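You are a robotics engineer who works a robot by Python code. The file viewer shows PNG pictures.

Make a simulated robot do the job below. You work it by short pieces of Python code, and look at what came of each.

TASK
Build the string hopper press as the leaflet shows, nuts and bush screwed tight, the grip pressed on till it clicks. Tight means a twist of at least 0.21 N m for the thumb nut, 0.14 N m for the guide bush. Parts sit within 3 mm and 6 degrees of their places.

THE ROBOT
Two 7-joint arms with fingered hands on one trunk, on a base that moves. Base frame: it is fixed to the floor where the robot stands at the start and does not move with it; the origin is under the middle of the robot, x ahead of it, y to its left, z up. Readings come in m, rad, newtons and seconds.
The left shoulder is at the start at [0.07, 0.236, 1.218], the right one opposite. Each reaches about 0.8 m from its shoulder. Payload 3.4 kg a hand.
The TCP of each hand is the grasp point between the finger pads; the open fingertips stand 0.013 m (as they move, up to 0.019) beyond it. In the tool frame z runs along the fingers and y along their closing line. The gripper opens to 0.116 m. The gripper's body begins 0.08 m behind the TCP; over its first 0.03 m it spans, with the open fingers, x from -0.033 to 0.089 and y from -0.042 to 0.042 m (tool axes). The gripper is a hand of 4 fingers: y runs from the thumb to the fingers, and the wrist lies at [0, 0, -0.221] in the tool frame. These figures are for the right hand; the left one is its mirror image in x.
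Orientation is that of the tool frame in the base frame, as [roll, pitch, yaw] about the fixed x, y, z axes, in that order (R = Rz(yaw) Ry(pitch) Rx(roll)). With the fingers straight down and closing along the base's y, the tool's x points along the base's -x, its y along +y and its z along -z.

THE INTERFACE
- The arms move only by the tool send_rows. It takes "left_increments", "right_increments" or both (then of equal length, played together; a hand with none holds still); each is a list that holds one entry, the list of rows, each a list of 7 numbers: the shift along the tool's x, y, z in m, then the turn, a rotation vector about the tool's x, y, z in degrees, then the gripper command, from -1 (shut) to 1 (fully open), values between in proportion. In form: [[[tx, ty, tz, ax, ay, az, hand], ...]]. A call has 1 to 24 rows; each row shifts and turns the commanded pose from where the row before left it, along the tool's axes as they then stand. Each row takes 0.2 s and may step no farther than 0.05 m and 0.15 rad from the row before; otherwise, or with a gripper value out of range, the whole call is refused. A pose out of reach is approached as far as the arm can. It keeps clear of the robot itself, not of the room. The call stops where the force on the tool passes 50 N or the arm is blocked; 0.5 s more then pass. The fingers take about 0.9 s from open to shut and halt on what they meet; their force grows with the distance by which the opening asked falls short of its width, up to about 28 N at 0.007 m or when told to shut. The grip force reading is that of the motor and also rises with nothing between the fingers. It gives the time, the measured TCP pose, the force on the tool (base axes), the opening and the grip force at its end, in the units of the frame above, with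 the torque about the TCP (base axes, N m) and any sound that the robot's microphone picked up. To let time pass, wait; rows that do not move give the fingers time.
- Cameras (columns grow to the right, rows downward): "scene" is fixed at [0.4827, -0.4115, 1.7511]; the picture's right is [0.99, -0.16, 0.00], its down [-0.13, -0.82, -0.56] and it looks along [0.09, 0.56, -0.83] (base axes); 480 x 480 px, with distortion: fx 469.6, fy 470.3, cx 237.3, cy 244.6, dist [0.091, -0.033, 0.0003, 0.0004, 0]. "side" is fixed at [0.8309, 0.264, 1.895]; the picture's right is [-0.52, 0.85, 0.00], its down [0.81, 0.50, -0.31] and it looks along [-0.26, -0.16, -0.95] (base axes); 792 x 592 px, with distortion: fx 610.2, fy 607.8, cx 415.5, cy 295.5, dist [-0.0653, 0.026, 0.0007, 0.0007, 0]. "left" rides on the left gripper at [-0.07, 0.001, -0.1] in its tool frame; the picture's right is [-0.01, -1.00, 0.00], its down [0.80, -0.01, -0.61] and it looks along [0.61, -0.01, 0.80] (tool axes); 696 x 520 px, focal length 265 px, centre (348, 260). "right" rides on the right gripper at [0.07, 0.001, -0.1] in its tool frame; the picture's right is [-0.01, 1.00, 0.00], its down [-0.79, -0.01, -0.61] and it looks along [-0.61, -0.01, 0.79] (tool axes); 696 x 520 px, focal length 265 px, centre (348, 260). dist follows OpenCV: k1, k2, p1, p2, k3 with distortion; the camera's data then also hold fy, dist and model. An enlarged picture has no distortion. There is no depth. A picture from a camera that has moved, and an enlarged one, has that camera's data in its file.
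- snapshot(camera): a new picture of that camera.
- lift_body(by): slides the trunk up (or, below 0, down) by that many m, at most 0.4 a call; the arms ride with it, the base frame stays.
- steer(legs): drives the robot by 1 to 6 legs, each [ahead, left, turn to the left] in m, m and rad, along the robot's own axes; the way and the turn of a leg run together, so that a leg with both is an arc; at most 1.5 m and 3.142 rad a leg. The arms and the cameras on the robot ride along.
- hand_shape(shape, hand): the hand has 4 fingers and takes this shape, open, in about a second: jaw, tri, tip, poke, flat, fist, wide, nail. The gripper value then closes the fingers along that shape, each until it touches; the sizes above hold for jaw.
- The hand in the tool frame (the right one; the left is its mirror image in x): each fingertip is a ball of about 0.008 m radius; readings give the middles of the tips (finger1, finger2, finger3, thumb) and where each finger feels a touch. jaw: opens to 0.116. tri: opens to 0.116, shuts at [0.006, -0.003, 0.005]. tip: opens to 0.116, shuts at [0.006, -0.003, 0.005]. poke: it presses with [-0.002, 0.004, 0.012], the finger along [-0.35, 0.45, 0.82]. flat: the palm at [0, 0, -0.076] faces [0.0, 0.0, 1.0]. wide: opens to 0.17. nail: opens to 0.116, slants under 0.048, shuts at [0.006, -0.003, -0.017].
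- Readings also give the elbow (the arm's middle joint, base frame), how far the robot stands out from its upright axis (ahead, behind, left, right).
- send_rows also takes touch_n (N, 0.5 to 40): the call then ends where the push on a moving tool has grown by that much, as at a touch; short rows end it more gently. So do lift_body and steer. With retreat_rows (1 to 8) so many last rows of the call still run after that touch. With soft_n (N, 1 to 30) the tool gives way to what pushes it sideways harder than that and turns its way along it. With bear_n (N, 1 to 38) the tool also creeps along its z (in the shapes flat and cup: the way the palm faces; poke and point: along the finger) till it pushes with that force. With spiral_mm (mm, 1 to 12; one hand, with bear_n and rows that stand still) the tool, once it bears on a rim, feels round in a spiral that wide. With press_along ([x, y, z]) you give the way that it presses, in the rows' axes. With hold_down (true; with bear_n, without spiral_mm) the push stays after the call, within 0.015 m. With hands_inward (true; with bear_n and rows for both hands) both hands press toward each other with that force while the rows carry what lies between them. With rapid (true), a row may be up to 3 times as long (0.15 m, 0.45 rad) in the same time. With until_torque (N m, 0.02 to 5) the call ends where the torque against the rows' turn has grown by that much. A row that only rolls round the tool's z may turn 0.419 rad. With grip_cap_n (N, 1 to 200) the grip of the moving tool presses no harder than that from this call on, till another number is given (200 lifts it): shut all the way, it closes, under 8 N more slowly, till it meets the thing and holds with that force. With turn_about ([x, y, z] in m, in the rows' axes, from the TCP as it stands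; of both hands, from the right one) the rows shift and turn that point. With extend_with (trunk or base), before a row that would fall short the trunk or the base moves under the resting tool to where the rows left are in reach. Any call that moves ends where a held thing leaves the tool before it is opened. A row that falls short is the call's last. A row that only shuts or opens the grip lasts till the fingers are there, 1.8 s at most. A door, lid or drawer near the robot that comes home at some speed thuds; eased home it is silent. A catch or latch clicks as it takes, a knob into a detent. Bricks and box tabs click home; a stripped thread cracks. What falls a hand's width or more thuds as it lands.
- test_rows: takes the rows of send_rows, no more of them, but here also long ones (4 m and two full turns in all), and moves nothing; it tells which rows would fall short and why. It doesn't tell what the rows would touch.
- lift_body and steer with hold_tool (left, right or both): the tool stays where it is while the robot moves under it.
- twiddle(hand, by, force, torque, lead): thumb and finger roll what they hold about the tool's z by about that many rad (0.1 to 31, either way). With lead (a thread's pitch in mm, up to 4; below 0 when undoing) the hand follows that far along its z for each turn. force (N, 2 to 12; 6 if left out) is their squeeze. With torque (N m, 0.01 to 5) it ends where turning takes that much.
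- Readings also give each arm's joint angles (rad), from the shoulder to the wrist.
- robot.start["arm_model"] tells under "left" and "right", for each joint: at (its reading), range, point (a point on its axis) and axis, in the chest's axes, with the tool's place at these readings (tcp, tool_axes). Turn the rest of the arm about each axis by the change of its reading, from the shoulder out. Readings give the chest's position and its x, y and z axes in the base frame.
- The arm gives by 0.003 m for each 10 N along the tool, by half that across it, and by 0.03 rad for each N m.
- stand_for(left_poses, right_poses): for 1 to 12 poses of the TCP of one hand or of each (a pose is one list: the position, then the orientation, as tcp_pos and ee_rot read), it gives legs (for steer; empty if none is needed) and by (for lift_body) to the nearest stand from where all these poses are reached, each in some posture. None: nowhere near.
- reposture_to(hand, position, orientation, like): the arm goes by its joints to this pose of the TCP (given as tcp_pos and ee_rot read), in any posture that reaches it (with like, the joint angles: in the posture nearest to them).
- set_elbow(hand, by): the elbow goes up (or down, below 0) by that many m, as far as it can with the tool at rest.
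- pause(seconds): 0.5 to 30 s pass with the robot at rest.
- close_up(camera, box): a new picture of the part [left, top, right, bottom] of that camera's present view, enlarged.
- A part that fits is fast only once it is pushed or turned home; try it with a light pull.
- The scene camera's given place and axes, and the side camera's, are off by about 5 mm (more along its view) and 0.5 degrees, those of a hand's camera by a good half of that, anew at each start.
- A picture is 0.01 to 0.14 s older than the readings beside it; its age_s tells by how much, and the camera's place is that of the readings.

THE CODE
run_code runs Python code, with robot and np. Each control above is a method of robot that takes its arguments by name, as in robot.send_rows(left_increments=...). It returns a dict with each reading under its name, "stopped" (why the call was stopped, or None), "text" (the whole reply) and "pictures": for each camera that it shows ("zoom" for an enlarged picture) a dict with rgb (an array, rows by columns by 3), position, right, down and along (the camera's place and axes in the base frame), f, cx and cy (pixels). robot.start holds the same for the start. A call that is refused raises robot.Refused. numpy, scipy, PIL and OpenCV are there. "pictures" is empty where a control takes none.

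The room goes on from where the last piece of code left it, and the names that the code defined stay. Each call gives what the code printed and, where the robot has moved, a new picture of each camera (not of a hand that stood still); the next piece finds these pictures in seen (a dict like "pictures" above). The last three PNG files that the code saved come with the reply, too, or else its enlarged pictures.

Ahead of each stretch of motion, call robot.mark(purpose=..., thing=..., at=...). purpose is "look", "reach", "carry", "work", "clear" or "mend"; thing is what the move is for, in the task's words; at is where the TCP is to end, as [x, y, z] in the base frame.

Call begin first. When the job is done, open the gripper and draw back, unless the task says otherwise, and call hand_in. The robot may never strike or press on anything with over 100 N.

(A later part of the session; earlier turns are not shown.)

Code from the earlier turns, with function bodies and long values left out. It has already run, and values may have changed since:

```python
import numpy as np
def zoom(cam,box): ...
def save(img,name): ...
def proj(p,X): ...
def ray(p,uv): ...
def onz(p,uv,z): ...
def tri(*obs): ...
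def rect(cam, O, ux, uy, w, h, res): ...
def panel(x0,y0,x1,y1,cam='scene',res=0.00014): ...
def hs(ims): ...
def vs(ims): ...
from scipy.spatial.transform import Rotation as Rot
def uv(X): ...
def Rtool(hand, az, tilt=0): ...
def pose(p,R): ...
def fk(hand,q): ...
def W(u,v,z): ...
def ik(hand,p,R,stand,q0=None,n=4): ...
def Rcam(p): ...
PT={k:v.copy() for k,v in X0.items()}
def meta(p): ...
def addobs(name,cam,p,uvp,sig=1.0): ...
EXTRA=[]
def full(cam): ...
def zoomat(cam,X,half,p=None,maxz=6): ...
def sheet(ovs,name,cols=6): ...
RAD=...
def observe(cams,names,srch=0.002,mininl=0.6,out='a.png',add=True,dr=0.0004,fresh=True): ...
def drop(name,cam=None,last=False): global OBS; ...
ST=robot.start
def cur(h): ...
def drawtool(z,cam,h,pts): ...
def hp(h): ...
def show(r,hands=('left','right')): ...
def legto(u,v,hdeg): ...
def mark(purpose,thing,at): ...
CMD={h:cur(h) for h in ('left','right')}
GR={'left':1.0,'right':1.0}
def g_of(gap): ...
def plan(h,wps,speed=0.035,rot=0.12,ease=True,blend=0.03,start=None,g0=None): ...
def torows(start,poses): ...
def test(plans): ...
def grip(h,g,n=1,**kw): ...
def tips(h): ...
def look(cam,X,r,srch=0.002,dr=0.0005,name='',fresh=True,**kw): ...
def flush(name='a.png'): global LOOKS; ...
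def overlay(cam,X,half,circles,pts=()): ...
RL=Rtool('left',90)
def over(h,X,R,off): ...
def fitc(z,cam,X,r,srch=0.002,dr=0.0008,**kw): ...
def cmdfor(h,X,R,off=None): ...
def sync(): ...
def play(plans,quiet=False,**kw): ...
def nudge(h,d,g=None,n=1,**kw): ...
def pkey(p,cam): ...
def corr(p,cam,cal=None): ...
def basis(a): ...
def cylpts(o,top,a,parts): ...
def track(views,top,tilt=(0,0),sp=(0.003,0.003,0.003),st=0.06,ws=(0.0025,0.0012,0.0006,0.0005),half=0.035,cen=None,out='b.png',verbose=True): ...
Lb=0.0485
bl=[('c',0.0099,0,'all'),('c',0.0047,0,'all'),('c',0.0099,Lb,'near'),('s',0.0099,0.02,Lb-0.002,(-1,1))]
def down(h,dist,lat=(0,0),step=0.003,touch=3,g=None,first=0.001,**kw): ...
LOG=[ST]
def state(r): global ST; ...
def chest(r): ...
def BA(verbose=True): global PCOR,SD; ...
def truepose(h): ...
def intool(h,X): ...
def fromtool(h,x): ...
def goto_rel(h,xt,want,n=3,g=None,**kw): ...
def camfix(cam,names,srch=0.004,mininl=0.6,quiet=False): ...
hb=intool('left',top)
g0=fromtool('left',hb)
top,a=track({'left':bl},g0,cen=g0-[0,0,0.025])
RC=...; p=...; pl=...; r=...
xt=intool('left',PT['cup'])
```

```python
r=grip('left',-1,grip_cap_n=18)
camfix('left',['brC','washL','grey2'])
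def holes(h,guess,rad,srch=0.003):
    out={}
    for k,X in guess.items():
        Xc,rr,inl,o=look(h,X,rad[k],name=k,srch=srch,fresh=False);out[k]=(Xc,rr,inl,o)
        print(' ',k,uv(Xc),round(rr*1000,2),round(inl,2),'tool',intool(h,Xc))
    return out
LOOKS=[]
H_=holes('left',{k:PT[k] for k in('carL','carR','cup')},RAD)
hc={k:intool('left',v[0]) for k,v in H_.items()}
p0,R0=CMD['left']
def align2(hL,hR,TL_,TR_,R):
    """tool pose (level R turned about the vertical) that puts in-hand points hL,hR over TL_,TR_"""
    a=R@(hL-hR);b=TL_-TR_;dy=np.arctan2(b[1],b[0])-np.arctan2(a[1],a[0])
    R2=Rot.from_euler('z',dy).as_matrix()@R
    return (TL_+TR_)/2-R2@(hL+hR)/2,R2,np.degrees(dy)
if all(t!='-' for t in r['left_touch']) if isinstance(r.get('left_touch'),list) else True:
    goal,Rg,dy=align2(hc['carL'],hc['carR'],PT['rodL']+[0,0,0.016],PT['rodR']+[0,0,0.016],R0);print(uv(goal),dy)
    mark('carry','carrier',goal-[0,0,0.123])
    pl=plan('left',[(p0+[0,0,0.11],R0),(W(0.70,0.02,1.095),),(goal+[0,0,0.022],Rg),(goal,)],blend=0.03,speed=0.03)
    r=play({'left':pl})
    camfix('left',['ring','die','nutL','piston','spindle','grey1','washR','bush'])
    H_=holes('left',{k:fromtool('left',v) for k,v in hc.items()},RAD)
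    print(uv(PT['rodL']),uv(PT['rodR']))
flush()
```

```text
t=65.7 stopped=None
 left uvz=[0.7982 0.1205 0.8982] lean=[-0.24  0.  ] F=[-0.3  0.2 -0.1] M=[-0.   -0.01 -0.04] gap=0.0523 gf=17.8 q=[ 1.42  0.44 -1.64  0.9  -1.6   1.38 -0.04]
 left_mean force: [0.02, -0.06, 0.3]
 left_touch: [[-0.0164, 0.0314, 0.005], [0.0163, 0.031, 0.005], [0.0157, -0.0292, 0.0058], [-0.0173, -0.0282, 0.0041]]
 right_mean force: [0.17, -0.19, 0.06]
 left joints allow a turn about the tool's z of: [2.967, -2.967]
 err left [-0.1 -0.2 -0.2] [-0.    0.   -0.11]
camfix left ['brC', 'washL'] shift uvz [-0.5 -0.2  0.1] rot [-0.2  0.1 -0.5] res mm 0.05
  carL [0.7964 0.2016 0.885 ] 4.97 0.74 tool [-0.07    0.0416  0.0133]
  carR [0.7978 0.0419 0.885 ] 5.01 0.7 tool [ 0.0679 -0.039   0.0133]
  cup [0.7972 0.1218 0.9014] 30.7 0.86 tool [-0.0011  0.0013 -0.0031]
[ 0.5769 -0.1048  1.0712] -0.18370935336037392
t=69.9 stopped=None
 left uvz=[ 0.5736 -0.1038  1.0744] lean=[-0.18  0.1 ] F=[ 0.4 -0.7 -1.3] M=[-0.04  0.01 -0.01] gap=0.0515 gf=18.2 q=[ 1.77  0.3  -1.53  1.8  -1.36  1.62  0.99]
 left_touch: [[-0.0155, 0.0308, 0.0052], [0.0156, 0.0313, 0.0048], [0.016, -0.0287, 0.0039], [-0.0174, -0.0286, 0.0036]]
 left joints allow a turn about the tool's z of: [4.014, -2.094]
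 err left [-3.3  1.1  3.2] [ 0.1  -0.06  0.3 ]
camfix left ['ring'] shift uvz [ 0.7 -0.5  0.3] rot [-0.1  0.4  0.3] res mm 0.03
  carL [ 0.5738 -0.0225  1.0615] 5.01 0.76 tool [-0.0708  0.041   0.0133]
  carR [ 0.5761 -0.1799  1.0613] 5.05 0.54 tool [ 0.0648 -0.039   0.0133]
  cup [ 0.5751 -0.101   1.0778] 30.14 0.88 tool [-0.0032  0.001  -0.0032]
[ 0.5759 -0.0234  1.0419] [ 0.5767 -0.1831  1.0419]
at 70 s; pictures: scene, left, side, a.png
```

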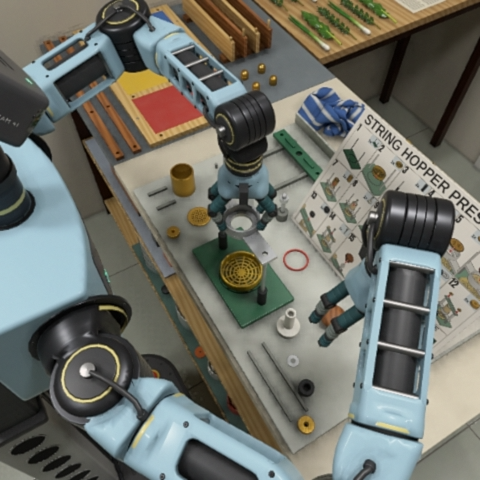

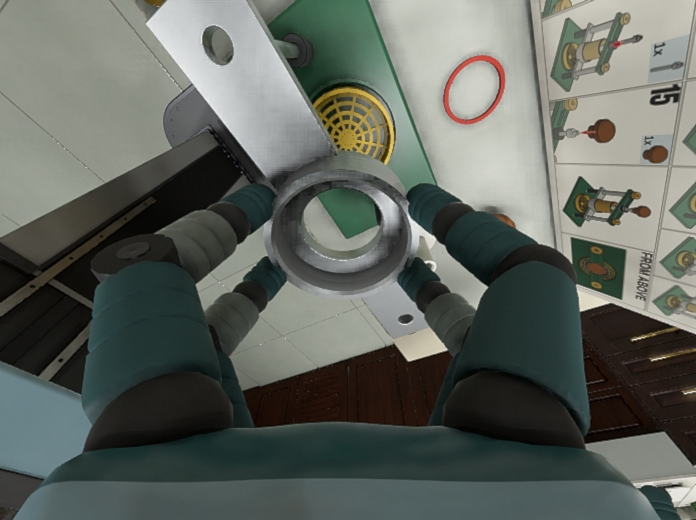

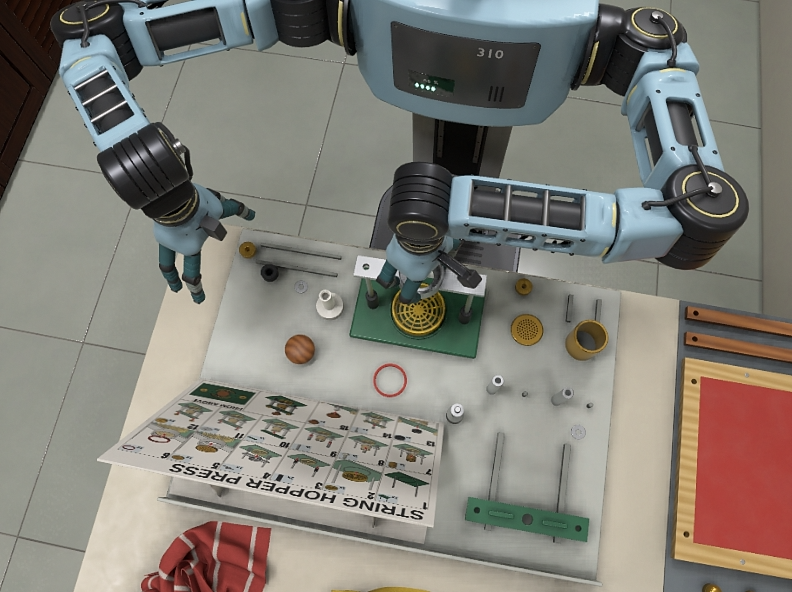

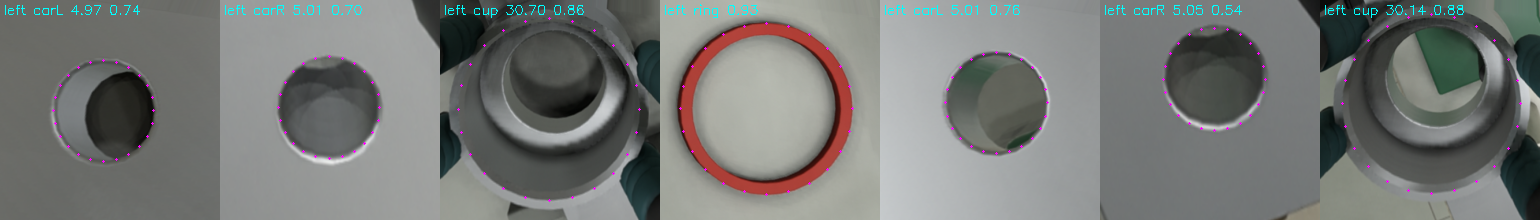

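```python
LOOKS=[]
camfix('right',['piston','washR','ring','bush'])
LOOKS=[]
def multi(name,X,r,cams,srch=0.003,mininl=0.5,dr=0.0004):
    ob=[]
    for cam in cams:
        if cam in('scene','side'): full(cam)
        try: Xc,rr,inl,o=look(cam,X,r,name=name,srch=srch,dr=dr,fresh=False)
        except Exception as e: continue
        print('  ',name,cam,uv(Xc),round(rr*1000,2),round(inl,2))
        if inl>=mininl: ob.append(o)
    if len(ob)>=2:
        Xt,e=tri(*ob);print(' ',name,'tri',uv(Xt),e);return Xt
XR=multi('carR',H_['carR'][0]-[0,0.001,0.002],0.005,['side','scene','right','left'])
XL=multi('carL',H_['carL'][0]-[0,0,0.002],0.005,['side','scene','right','left'])
XC=multi('cup',H_['cup'][0]-[0,0.001,0.002],0.0308,['scene','left'])
flush()
```

```text
camfix right ['piston', 'washR', 'ring', 'bush'] shift uvz [ 2.2  0.2 -0.5] rot [-0.2 -1.5  0.3] res mm 0.09
   carR side [ 0.5759 -0.1821  1.0593] 5.09 1.0
   carR scene [ 0.5757 -0.1825  1.0593] 5.13 0.95
   carR right [ 0.5758 -0.1825  1.0593] 4.87 1.0
   carR left [ 0.5756 -0.1819  1.0593] 4.97 0.79
  carR tri [ 0.5757 -0.1822  1.059 ] [0.0001, 0.0002, 0.0001, 0.0002]
   carL side [ 0.5759 -0.0234  1.0595] 4.71 0.21
   carL scene [ 0.5891 -0.0217  1.0595] 16.16 0.16
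   carL right [ 0.5735 -0.0215  1.0595] 4.62 0.73
   carL left [ 0.5731 -0.0221  1.0595] 5.09 0.75
  carL tri [ 0.5734 -0.0221  1.0598] [0.0001, 0.0001]
   cup scene [ 0.5748 -0.1023  1.0758] 30.8 0.71
   cup left [ 0.5744 -0.1022  1.0758] 30.78 0.86
  cup tri [ 0.5746 -0.1022  1.0759] [0.0002, 0.0002]
at 70 s; pictures: a.png
```

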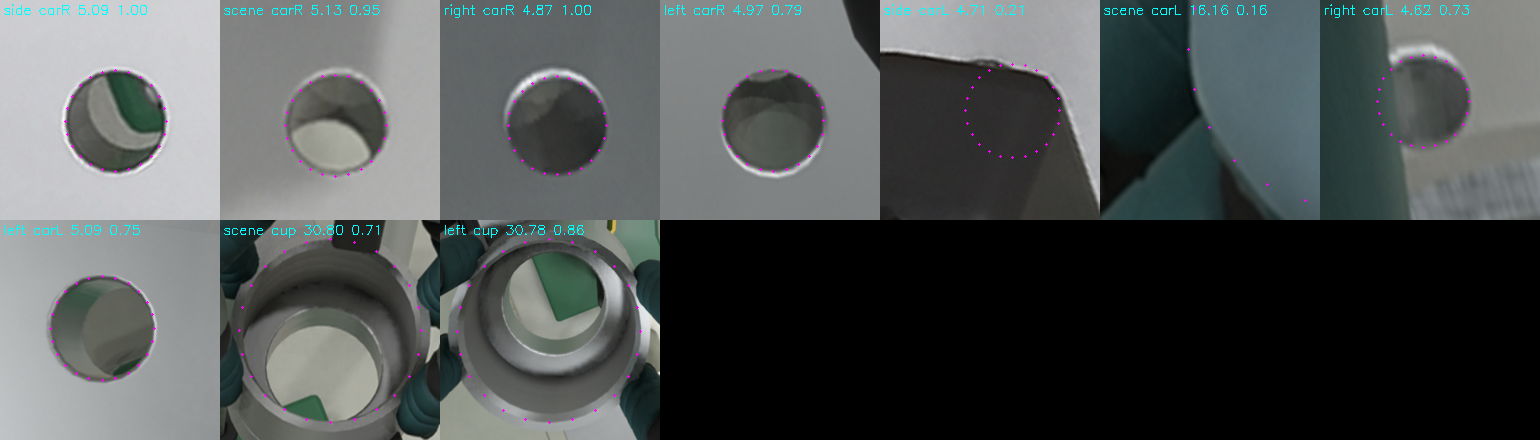

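```python
def pairfix(h,XL,XR,TL_,TR_,dz,n=2,**kw):
    a=XL-XR;b=TL_-TR_;dy=np.arctan2(b[1],b[0])-np.arctan2(a[1],a[0]);Q=Rot.from_euler('z',dy).as_matrix()
    c=(XL+XR)/2;d=(TL_+TR_)/2-c;d[2]=dz;p,R=CMD[h];pt=truepose(h)[0]
    d=d+(Q@(pt-c)-(pt-c));print('fix',uv(d)*1000,np.degrees(dy))
    lat=d*[1,1,0]
    play({h:[(p+lat+(d-lat)*(i+1)/n,Q@R,GR[h]) for i in range(n)]},**kw)
    return Q@(XL-c)+c+d,Q@(XR-c)+c+d
gL,gR=pairfix('left',XL,XR,PT['rodL'],PT['rodR'],-0.007)
LOOKS=[];camfix('left',['ring']);camfix('right',['piston','washR','ring','bush']);LOOKS=[]
XR=multi('carR',gR,0.005,['side','scene','right','left']);XL=multi('carL',gL,0.005,['right','left'])
print('off',uv(XL-PT['rodL'])*1000,uv(XR-PT['rodR'])*1000);flush()
```

```text
fix [ 1.7462 -1.0814 -7.    ] -0.5516052873165667
t=70.8 stopped=None
 left uvz=[ 0.5777 -0.104   1.0654] lean=[ 0.03 -0.02] F=[ 0.1  0.1 -2. ] M=[-0.    0.02  0.01] gap=0.0515 gf=17.5 q=[ 1.75  0.3  -1.54  1.8  -1.38  1.61  0.97]
 left_touch: [[-0.0164, 0.0307, 0.0046], [0.0163, 0.0313, 0.0044], [0.0159, -0.029, 0.004], [-0.0172, -0.0279, 0.0046]]
 left joints allow a turn about the tool's z of: [3.84, -2.094]
 err left [ 2.4  0.9 -2. ] [-0.12 -0.21 -0.59]
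camfix left ['ring'] shift uvz [ 1.4 -1.5  0.5] rot [-0.3  0.5  0.5] res mm 0.04
camfix right ['piston', 'washR', 'ring', 'bush'] shift uvz [ 2.  -0.2 -0.4] rot [-0.2 -1.4  0.1] res mm 0.08
   carR side [ 0.5767 -0.1838  1.052 ] 5.1 0.99
   carR scene [ 0.576  -0.1847  1.052 ] 5.04 0.99
   carR right [ 0.5765 -0.1856  1.052 ] 4.84 0.93
   carR left [ 0.5773 -0.1826  1.052 ] 4.91 0.85
  carR tri [ 0.5765 -0.184   1.0509] [0.0002, 0.0001, 0.0002, 0.0004]
   carL right [ 0.577  -0.0272  1.0528] 5.03 0.56
   carL left [ 0.5779 -0.0249  1.0528] 4.93 0.76
  carL tri [ 0.5772 -0.0246  1.0517] [0.0003, 0.0003]
off [ 1.2723 -1.1976  9.7536] [-0.2111 -0.892   8.9925]
at 71 s; pictures: scene, left, side, a.png
```

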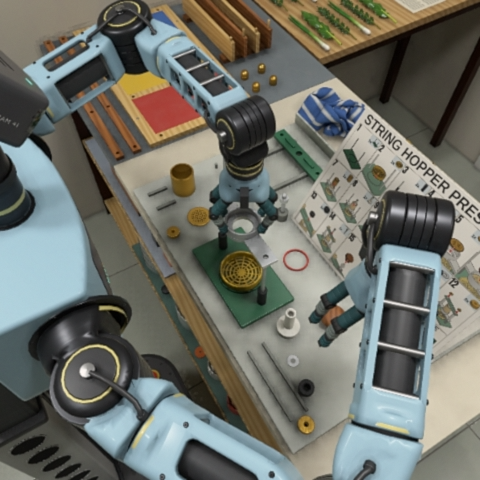

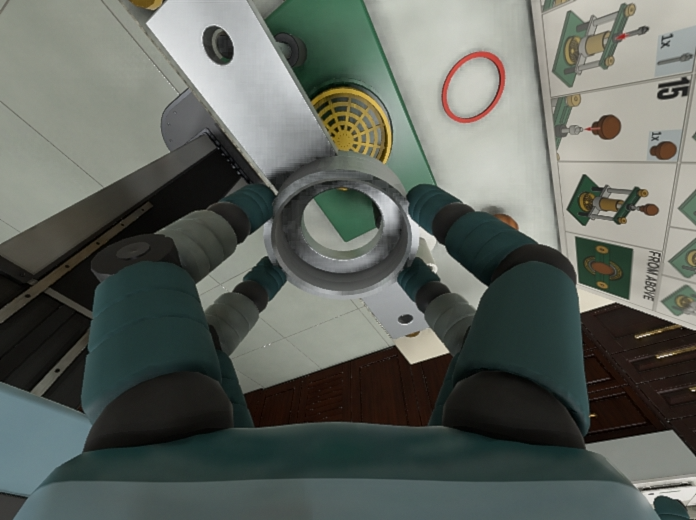

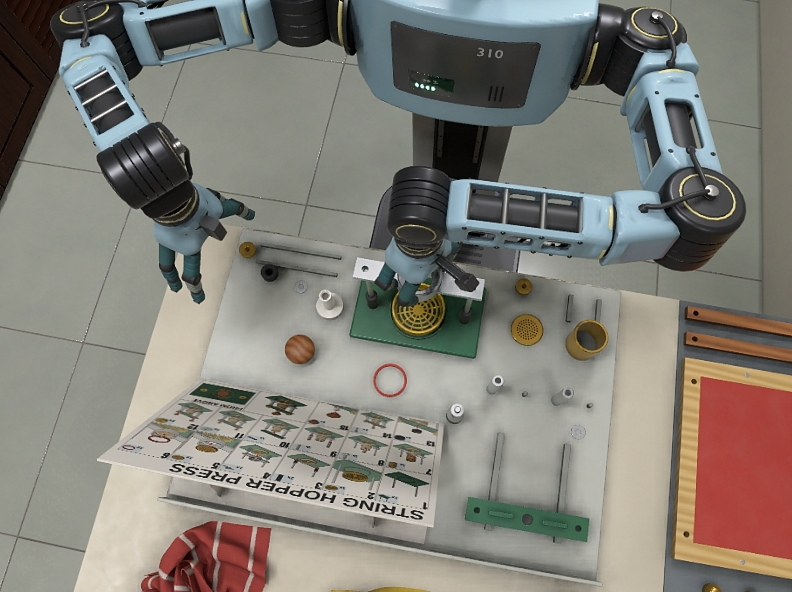

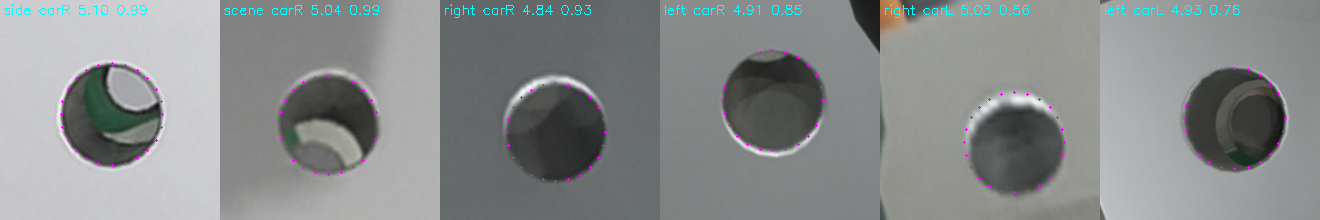

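```python
p,R=CMD['left'];R=Rot.from_euler('z',np.radians(0.33)).as_matrix()@R;p=p+W(-0.0003,0.0007,0)
r=play({'left':[(p-[0,0,d],R,-1) for d in (0.0005,0.002,0.005,0.008,0.012,0.016,0.02,0.024)]},touch_n=4)
```

```text
t=72.8 stopped=stopped in row 8 (left hand): the force on the tool changed by as much as was asked; the commanded pose now lies on the row's line, as far along as the tool got
 left uvz=[ 0.5767 -0.1053  1.0501] lean=[-0.21  0.05] F=[ 1.4  0.8 -0.4] M=[-0.01 -0.01  0.02] gap=0.051 gf=18.0 q=[ 1.73  0.3  -1.56  1.81 -1.41  1.59  0.99]
 left_touch: [[-0.0156, 0.0309, 0.005], [0.0151, 0.0308, 0.0045], [0.0155, -0.0295, 0.0043], [-0.017, -0.0279, 0.0041]]
 left joints allow a turn about the tool's z of: [3.84, -2.094]
 stopped in row 8 (left hand): the force on the tool changed by as much as was asked; the commanded pose now lies on the row's line, as far along as the tool got
 err left [-0.7 -2.   8.7] [0.07 0.24 0.3 ]
at 73 s; pictures: scene, left, side
```

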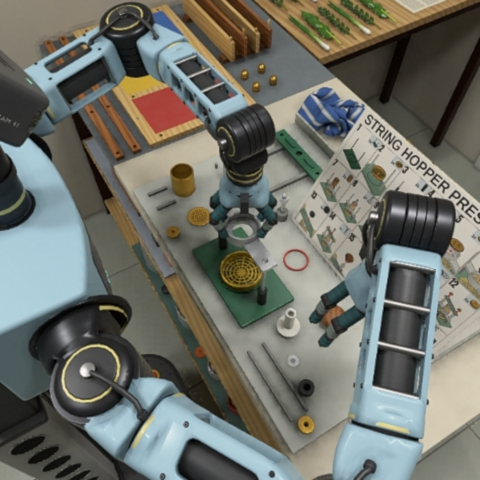

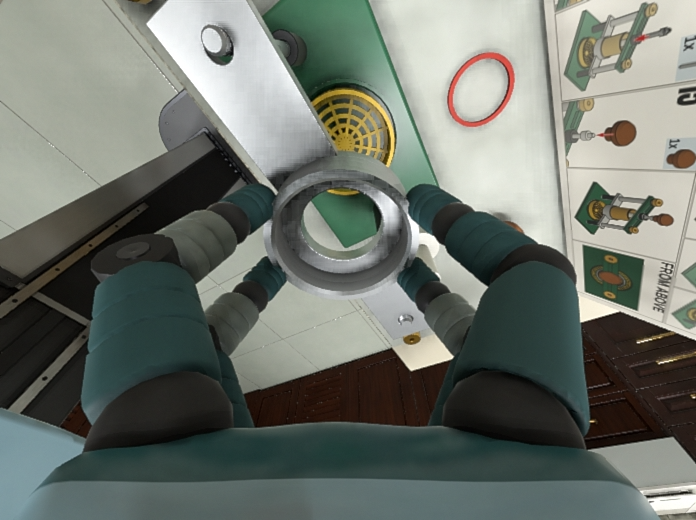

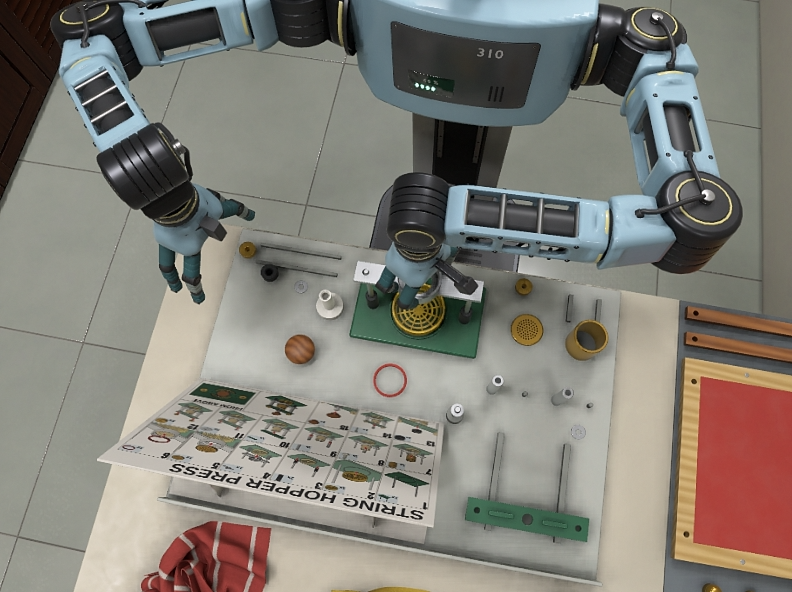

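```python
LOOKS=[];camfix('left',['ring']);LOOKS=[]
XR=multi('carR',XR-[0,0,0.015],0.005,['side','scene'],mininl=0.35)
Xl,rr,inl,_=look('left',XL-[0,0,0.015],0.005,fresh=False,name='carL');Xr,rr2,inl2,_=look('left',PT['rodL'],0.003,fresh=False,name='rodL')
print('R off',uv(XR-PT['rodR'])*1000 if XR is not None else None,'L off',uv(Xl-Xr)*1000,uv(Xr-PT['rodL'])*1000,inl,inl2)
observe(['side'],['rodR'],add=False,out=None)
flush()
```

```text
camfix left ['ring'] shift uvz [ 1.2 -0.6  0.3] rot [0.  0.5 0.3] res mm 0.03
   carR side [ 0.576  -0.1844  1.0359] 5.11 1.0
   carR scene [ 0.5772 -0.1833  1.0359] 5.09 0.76
  carR tri [ 0.5766 -0.1842  1.0375] [0.0, 0.0]
R off [-0.1584 -1.0199 -4.3918] L off [-1.0632 -0.8222 -5.2464] [ 0.2481 -0.0911  0.    ] 0.6458333333333334 1.0
side rodR [0.   0.03] 2.98 1.0
at 73 s; pictures: a.png
```

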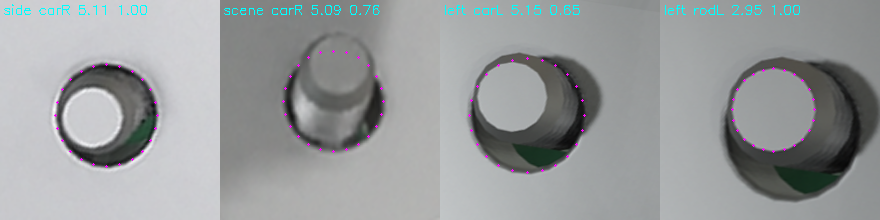

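```python
p,R=CMD['left'];p=p+W(0.0005,0.0009,0)
ds=[0.001,0.004]+list(np.arange(0.009,0.0995,0.005))+[0.102,0.105,0.108]
r=play({'left':[(p-[0,0,d],R,-1) for d in ds]},soft_n=2.5,touch_n=8)
```

```text
t=78.3 stopped=stopped in row 24 (left hand): the force on the tool changed by as much as was asked; the commanded pose now lies on the row's line, as far along as the tool got
 left uvz=[ 0.5772 -0.1049  0.9489] lean=[-0.26  0.08] F=[-0.4  0.5  1.2] M=[-0.01  0.    0.  ] gap=0.051 gf=17.9 q=[ 1.57  0.29 -1.72  1.81 -1.6   1.43  1.  ]
 left_touch: [[-0.0155, 0.0314, 0.0053], [0.0164, 0.0312, 0.0053], [0.0166, -0.029, 0.004], [-0.0167, -0.0285, 0.0046]]
 left joints allow a turn about the tool's z of: [3.84, -1.92]
 stopped in row 24 (left hand): the force on the tool changed by as much as was asked; the commanded pose now lies on the row's line, as far along as the tool got
 err left [-0.  -0.5  6.8] [ 0.03  0.05 -0.06]
at 78 s; pictures: scene, left, side
```

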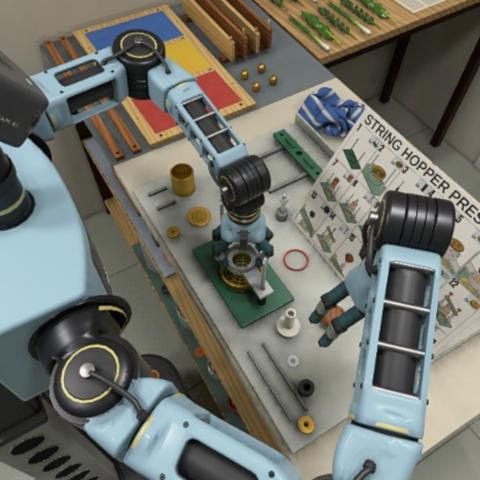

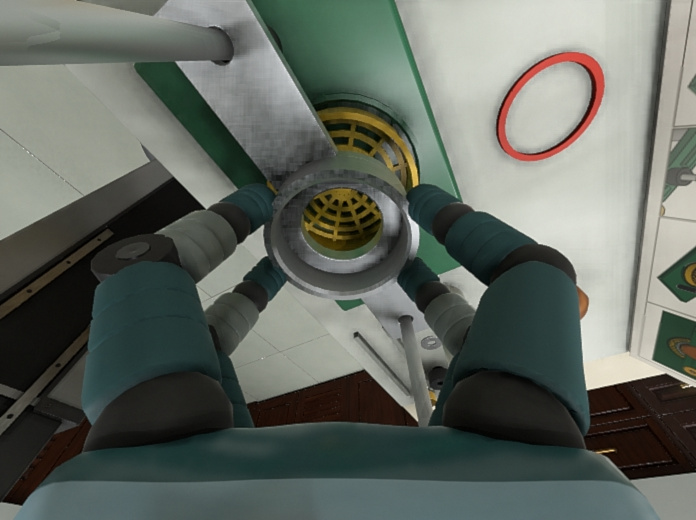

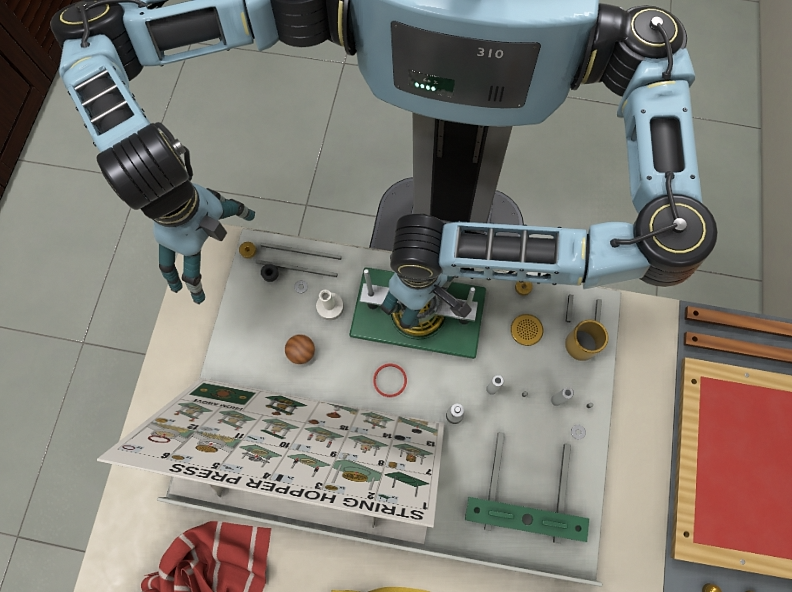

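```python
mark('clear','carrier',np.r_[CMD['left'][0][:2],1.07])
r=state(robot.hand_shape(shape='nail',hand='left'));sync();GR['left']=1.0;show(r,['left'])
p=CMD['left'][0];t=PT['die']+[0,0,0.008]
mark('reach','die',t)
pl=plan('left',[(np.r_[p[:2],1.075],RC,g_of(0.09)),(np.r_[t[:2],1.075]-W(0,0.02,0),None,g_of(0.06)),(t+[0,0,0.11],),(t+[0,0,0.022],)],blend=0.025)
r=play({'left':pl});print(r['left_fingertips'])
for n in('carL','carR','cup'): RAD[n+'2']=RAD.pop(n)
PT['cup2']=(PT['rodL']+PT['rodR'])/2;PT['cup2'][2]=0.9515;RAD['cup2']=0.0308
observe(['side','scene','right'],['cup2','rodL','rodR'],out='a.png',add=False)
LOOKS=[];camfix('left',['nutL','grey1','barrel','washL','cup2']);Xc,rr,inl,_=look('left',PT['die'],0.0274,name='die',fresh=False);print(uv(Xc-PT['die']),rr,inl);flush('b.png')
```

```text
t=79.2 stopped=None
 left uvz=[ 0.577  -0.1027  0.9475] lean=[-0.26  0.08] F=[-0.9 -0.4  0.2] M=[-0.02 -0.02  0.03] gap=0.1147 gf=0.1 q=[ 1.57  0.29 -1.72  1.81 -1.61  1.42  0.99]
t=83.0 stopped=None
 left uvz=[0.5708 0.0883 0.9014] lean=[-0.11 -0.  ] F=[0.9 0.2 0.6] M=[-0.   -0.03  0.01] gap=0.0598 gf=0.1 q=[ 1.45  0.98 -1.76  2.14 -1.79  1.36  0.68]
 left joints allow a turn about the tool's z of: [3.665, -2.269]
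 err left [-1.4  0.8  0.3] [-0.    0.11 -0.22]
[[-0.0196, 0.0381, -0.006], [0.0181, 0.0381, -0.0064], [0.0194, -0.038, -0.0058], [-0.019, -0.037, -0.0072]]
side cup2 [-0.1  -0.22] 30.77 1.0 
side rodL [0.05 0.03] 2.98 1.0 
side rodR [0.01 0.03] 2.98 1.0 
scene cup2 [ 0.07 -0.15] 30.73 1.0 
scene rodL [0.14 0.04] 3.03 0.86 
scene rodR [-0.04 -0.04] 2.96 1.0 
right cup2 [0.54 1.54] 30.83 0.82 
right rodL [0.75 2.1 ] 2.86 0.93 
right rodR [0.44 1.52] 2.97 0.88 
camfix: nothing
[0.0013 0.001  0.    ] 0.02791823023538548 0.9375
at 83 s; pictures: scene, left, side, a.png, b.png
```

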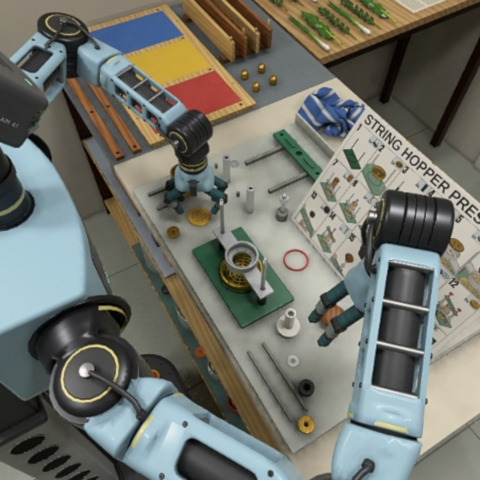

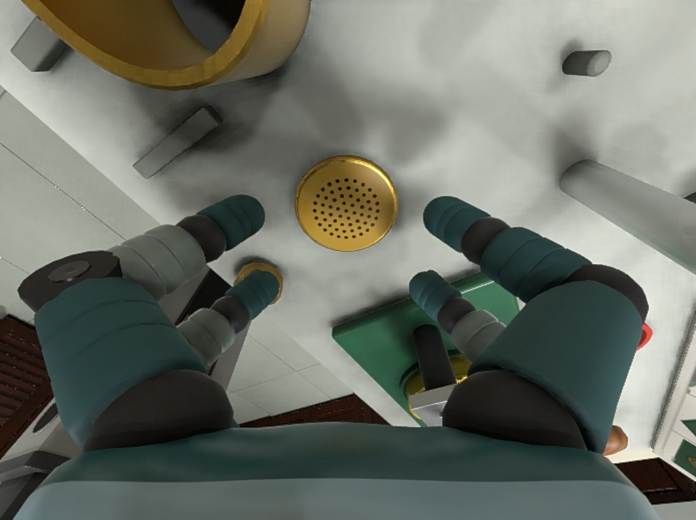

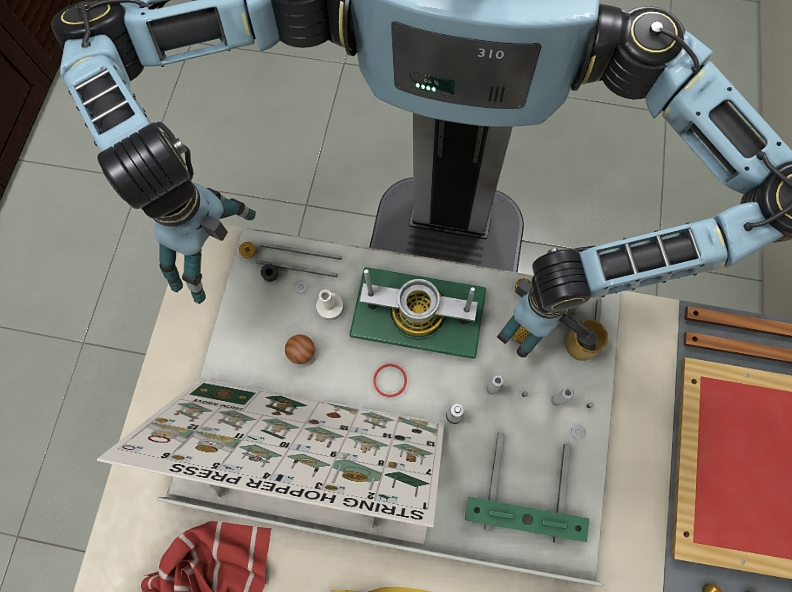

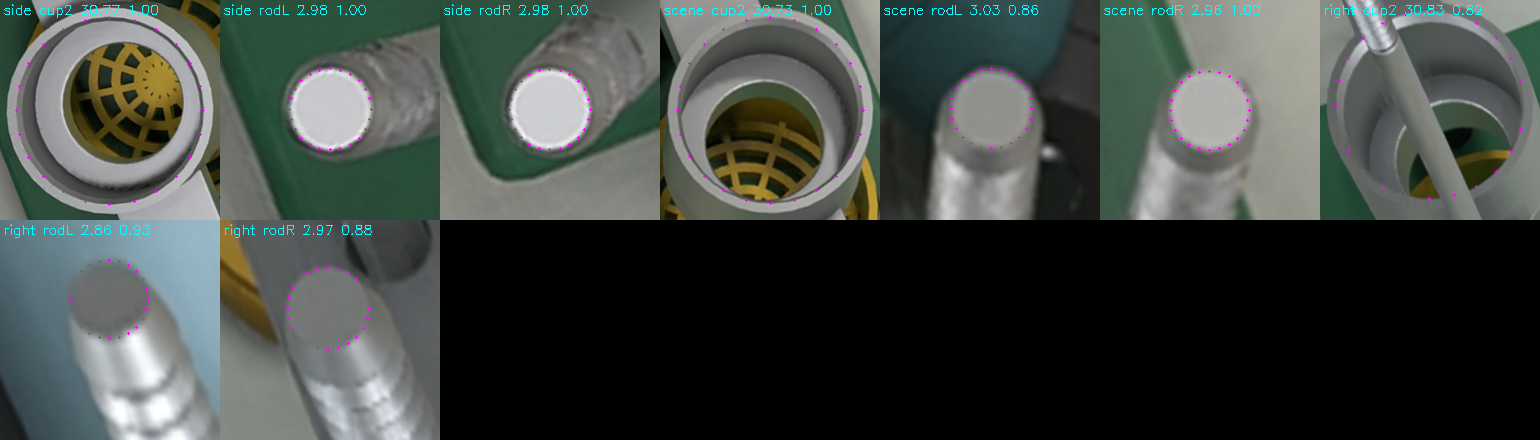

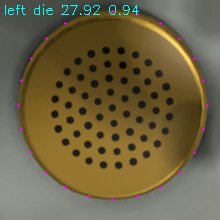

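```python
PT['cup2']+=W(0,-0.0002,0)
def die_in(h,X):
    # outer rim first, then the middle hole
    X1,rr,inl,_=look(h,X,0.0277,name='die',srch=0.003,dr=0.0008)
    X2,r2,i2,_=look(h,X1,0.001,name='mid',srch=0.0012,dr=0.0002,fresh=False);print('die',uv(X2),rr,inl,i2,'tool',intool(h,X2));return X2
LOOKS=[];X=die_in('left',PT['die']+W(0.001,0.001,0))
goto_rel('left',intool('left',X),[0,0,-0.007],n=4,g=g_of(0.050));print(ST['left_fingertips'])
X=die_in('left',PT['die']);flush()
save(hs([zoom('left',[230,140,470,320])['rgb'],overlay('scene',PT['die'],0.05,[])]),'b.png')
```

```text
die [0.5731 0.0878 0.8711] 0.02791381939976168 0.8854166666666666 1.0 tool [-0.0008 -0.0023  0.0303]
t=84.3 stopped=None
 left uvz=[0.5744 0.0867 0.8643] lean=[-0.14 -0.05] F=[ 0.8 -0.1  0. ] M=[0.02 0.02 0.  ] gap=0.0498 gf=0.0 q=[ 1.38  0.94 -1.8   2.08 -1.87  1.3   0.68]
 left joints allow a turn about the tool's z of: [3.665, -2.269]
 err left [ 1.3 -1.2  0.2] [-0.05  0.03 -0.  ]
[[-0.0189, 0.03, -0.0122], [0.0192, 0.0307, -0.0118], [0.0193, -0.0306, -0.012], [-0.0188, -0.0301, -0.0119]]
die [0.5727 0.0878 0.8711] 0.02689796666025331 0.8229166666666666 1.0 tool [-0.0002  0.002  -0.0068]
at 84 s; pictures: scene, left, side, a.png, b.png
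```

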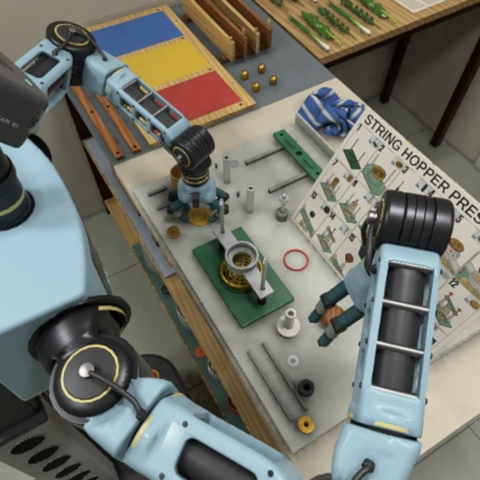

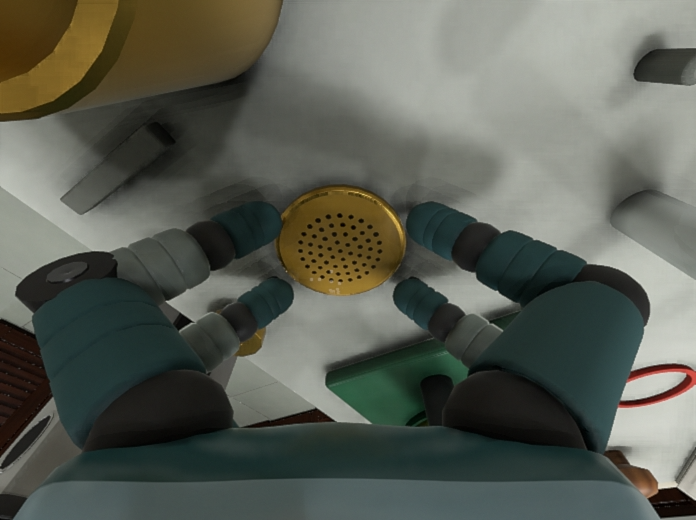

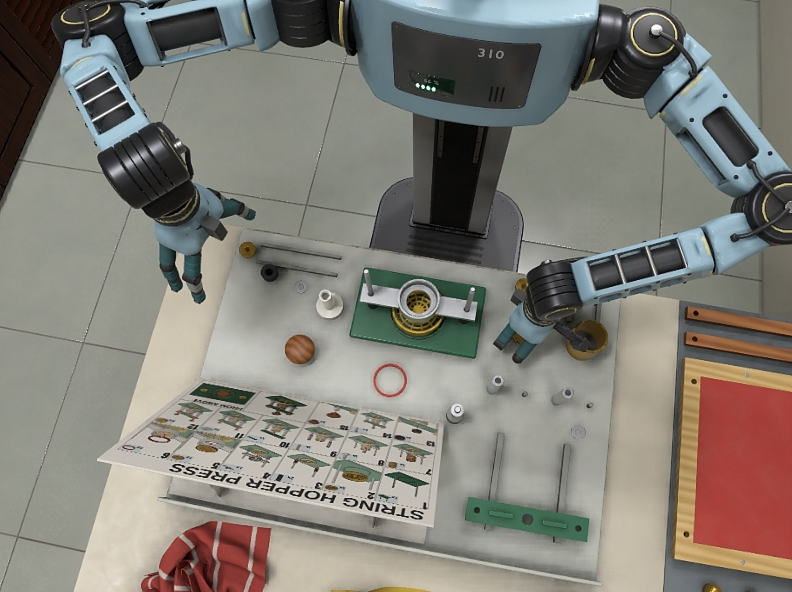

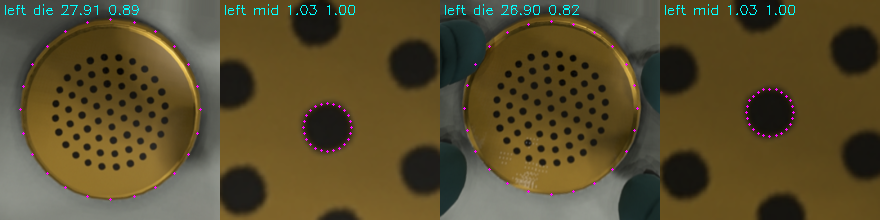

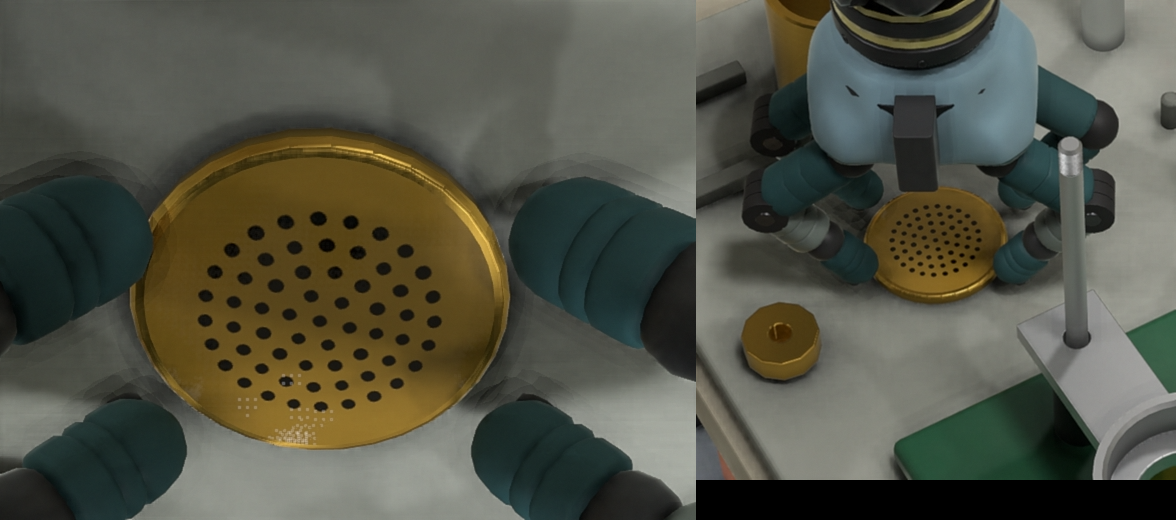

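```python
p,R=CMD['left'];p=p+R@[0,0.0014,0]
r=play({'left':[(p-[0,0,0.0005],R,GR['left'])]+[(p-[0,0,0.001],R,GR['left'])]*5},bear_n=3);print(r['left_fingertips'])
X=die_in('left',PT['die'])
```

```text
t=85.7 stopped=None
 left uvz=[0.5727 0.0885 0.8585] lean=[ 0.13 -0.07] F=[1.  1.2 1.9] M=[-0.02  0.02  0.02] gap=0.0495 gf=0.0 q=[ 1.37  0.94 -1.81  2.08 -1.88  1.28  0.68]
 left_mean force: [0.18, -0.14, 0.29]
 left_touch: [[-0.0191, 0.0302, -0.0027], [0.0178, 0.0299, -0.004], [0.0181, -0.0304, -0.0028], [-0.0143, -0.0296, -0.0024]]
 right_mean force: [-0.01, -0.01, -0.01]
 left joints allow a turn about the tool's z of: [3.665, -2.443]
 err left [-0.4  1.1 -4.8] [-0.02 -0.26  0.11]
[[-0.0189, 0.03, -0.0122], [0.0186, 0.0301, -0.013], [0.0193, -0.0306, -0.012], [-0.0189, -0.0303, -0.0126]]
die [0.5733 0.088  0.8711] 0.026861784183479284 0.84375 1.0 tool [ 0.0001 -0.0008 -0.0126]
at 86 s; pictures: scene, left, side, 538_zoom.png, 539_zoom.png
```

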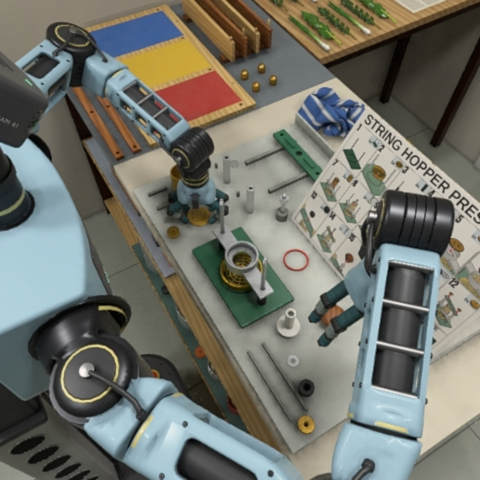

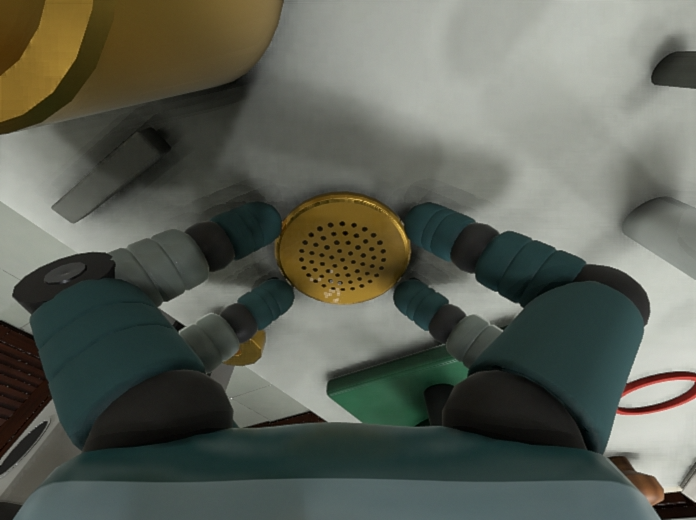

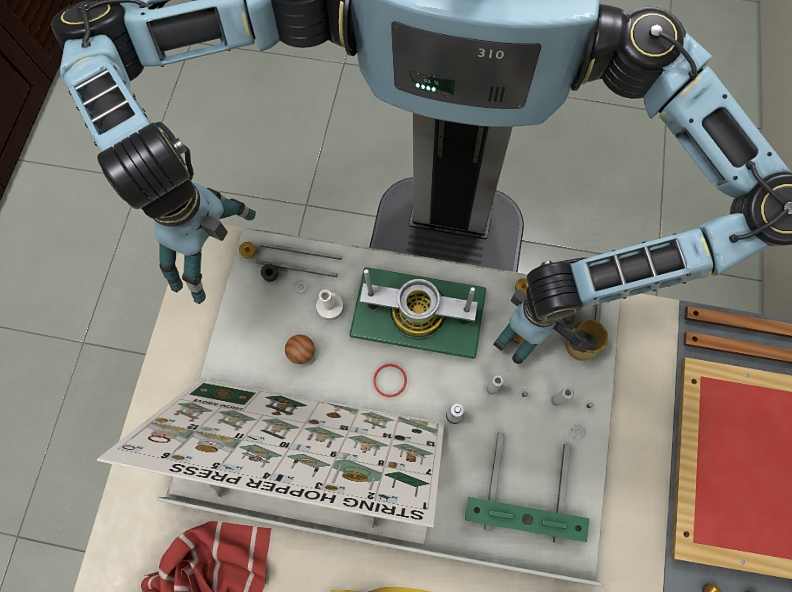

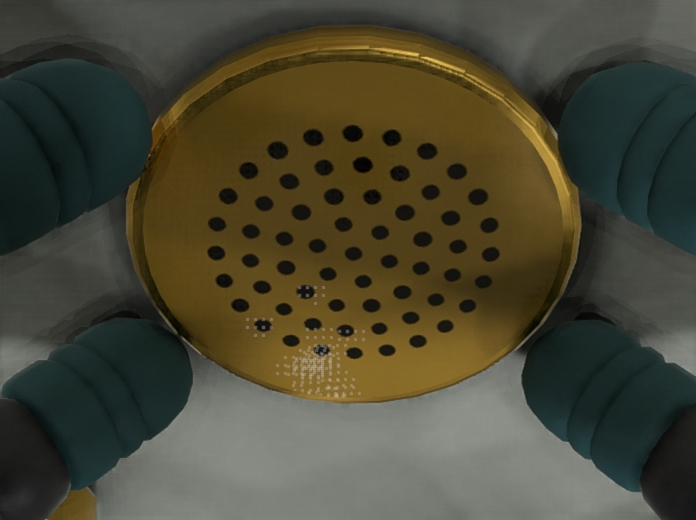

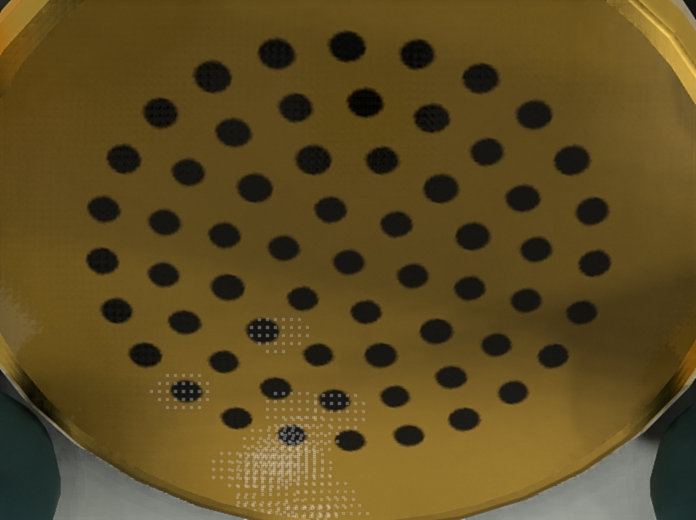

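```python
zt=cur('left')[0][2]
r=grip('left',-1,grip_cap_n=7,bear_n=3);print(r['left_fingertips'])
mark('carry','die',PT['cup2']-[0,0,0.003])
p,R=CMD['left']
r=play({'left':[(p+[0,0,d],R,-1) for d in (0.004,0.011,0.019,0.027)]});print(r['left_fingertips'])
EXTRA.append(lambda P:[(P('washR')[2]-0.8640)/0.0006])
z0=PT['rodL'][2];BA();dz=PT['rodL'][2]-z0;print(dz);PT['cup2'][2]+=dz
LOOKS=[];X=die_in('left',PT['die']+[0,0,0.026]);flush()
save(hs([zoom('left',[230,140,470,320])['rgb'],overlay('scene',X,0.05,[])]),'b.png')
```

```text
t=86.5 stopped=None
 left uvz=[0.5722 0.0874 0.8582] lean=[ 0.02 -0.14] F=[-0.3 -0.7 -0.9] M=[-0.01  0.01 -0.02] gap=0.037 gf=0.5 q=[ 1.37  0.94 -1.81  2.08 -1.88  1.28  0.68]
 left_touch: [[-0.0142, 0.0249, -0.0085], [0.0146, 0.0247, -0.0072], [0.0144, -0.0237, -0.0086], [-0.0137, -0.0242, -0.0077]]
 left joints allow a turn about the tool's z of: [3.665, -2.443]
 err left [-0.5 -1.1 -0.3] [-0.07  0.11 -0.  ]
[[-0.0188, 0.026, -0.0156], [0.0193, 0.0263, -0.0161], [0.0186, -0.0253, -0.0169], [-0.0187, -0.0249, -0.0173]]
t=87.9 stopped=None
 left uvz=[0.5706 0.0869 0.8847] lean=[ 0.07 -0.17] F=[ 0.   0.1 -0.1] M=[ 0.   -0.04  0.01] gap=0.0228 gf=0.0 q=[ 1.41  0.96 -1.77  2.12 -1.83  1.34  0.68]
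 left joints allow a turn about the tool's z of: [3.665, -2.269]
 err left [-1.6 -0.5 -0.5] [-0.03 -0.05  0.  ]
[[-0.0189, 0.0157, -0.0204], [0.0184, 0.0175, -0.0198], [0.0189, -0.016, -0.0202], [-0.0191, -0.0184, -0.0194]]
scene [-2.5 -4.4  7.9  4.   0.6 -3.7] +- [1.4 1.3 1.5 1.1 1.4 1.3]
side [-0.8  2.2  5.4  1.   0.5 -4.3] +- [1.4 1.6 1.4 1.6 1.4 1.2]
left [ 2.3 -0.9  5.6 -2.2 -1.7 -0. ] +- [0.5 0.6 0.7 1.3 1.4 1.3]
right [-1.9 -0.7  1.5  1.  -4.4 -1.9] +- [0.7 0.7 0.8 1.4 1.5 1.4]
rms 0.24 bad []
-0.0028913062666480194
die [0.5748 0.09   0.8941] 0.02826155794752749 0.17708333333333334 0.22916666666666666 tool [-0.0047 -0.0021 -0.0094]
at 89 s; pictures: scene, left, side, a.png, b.png
```

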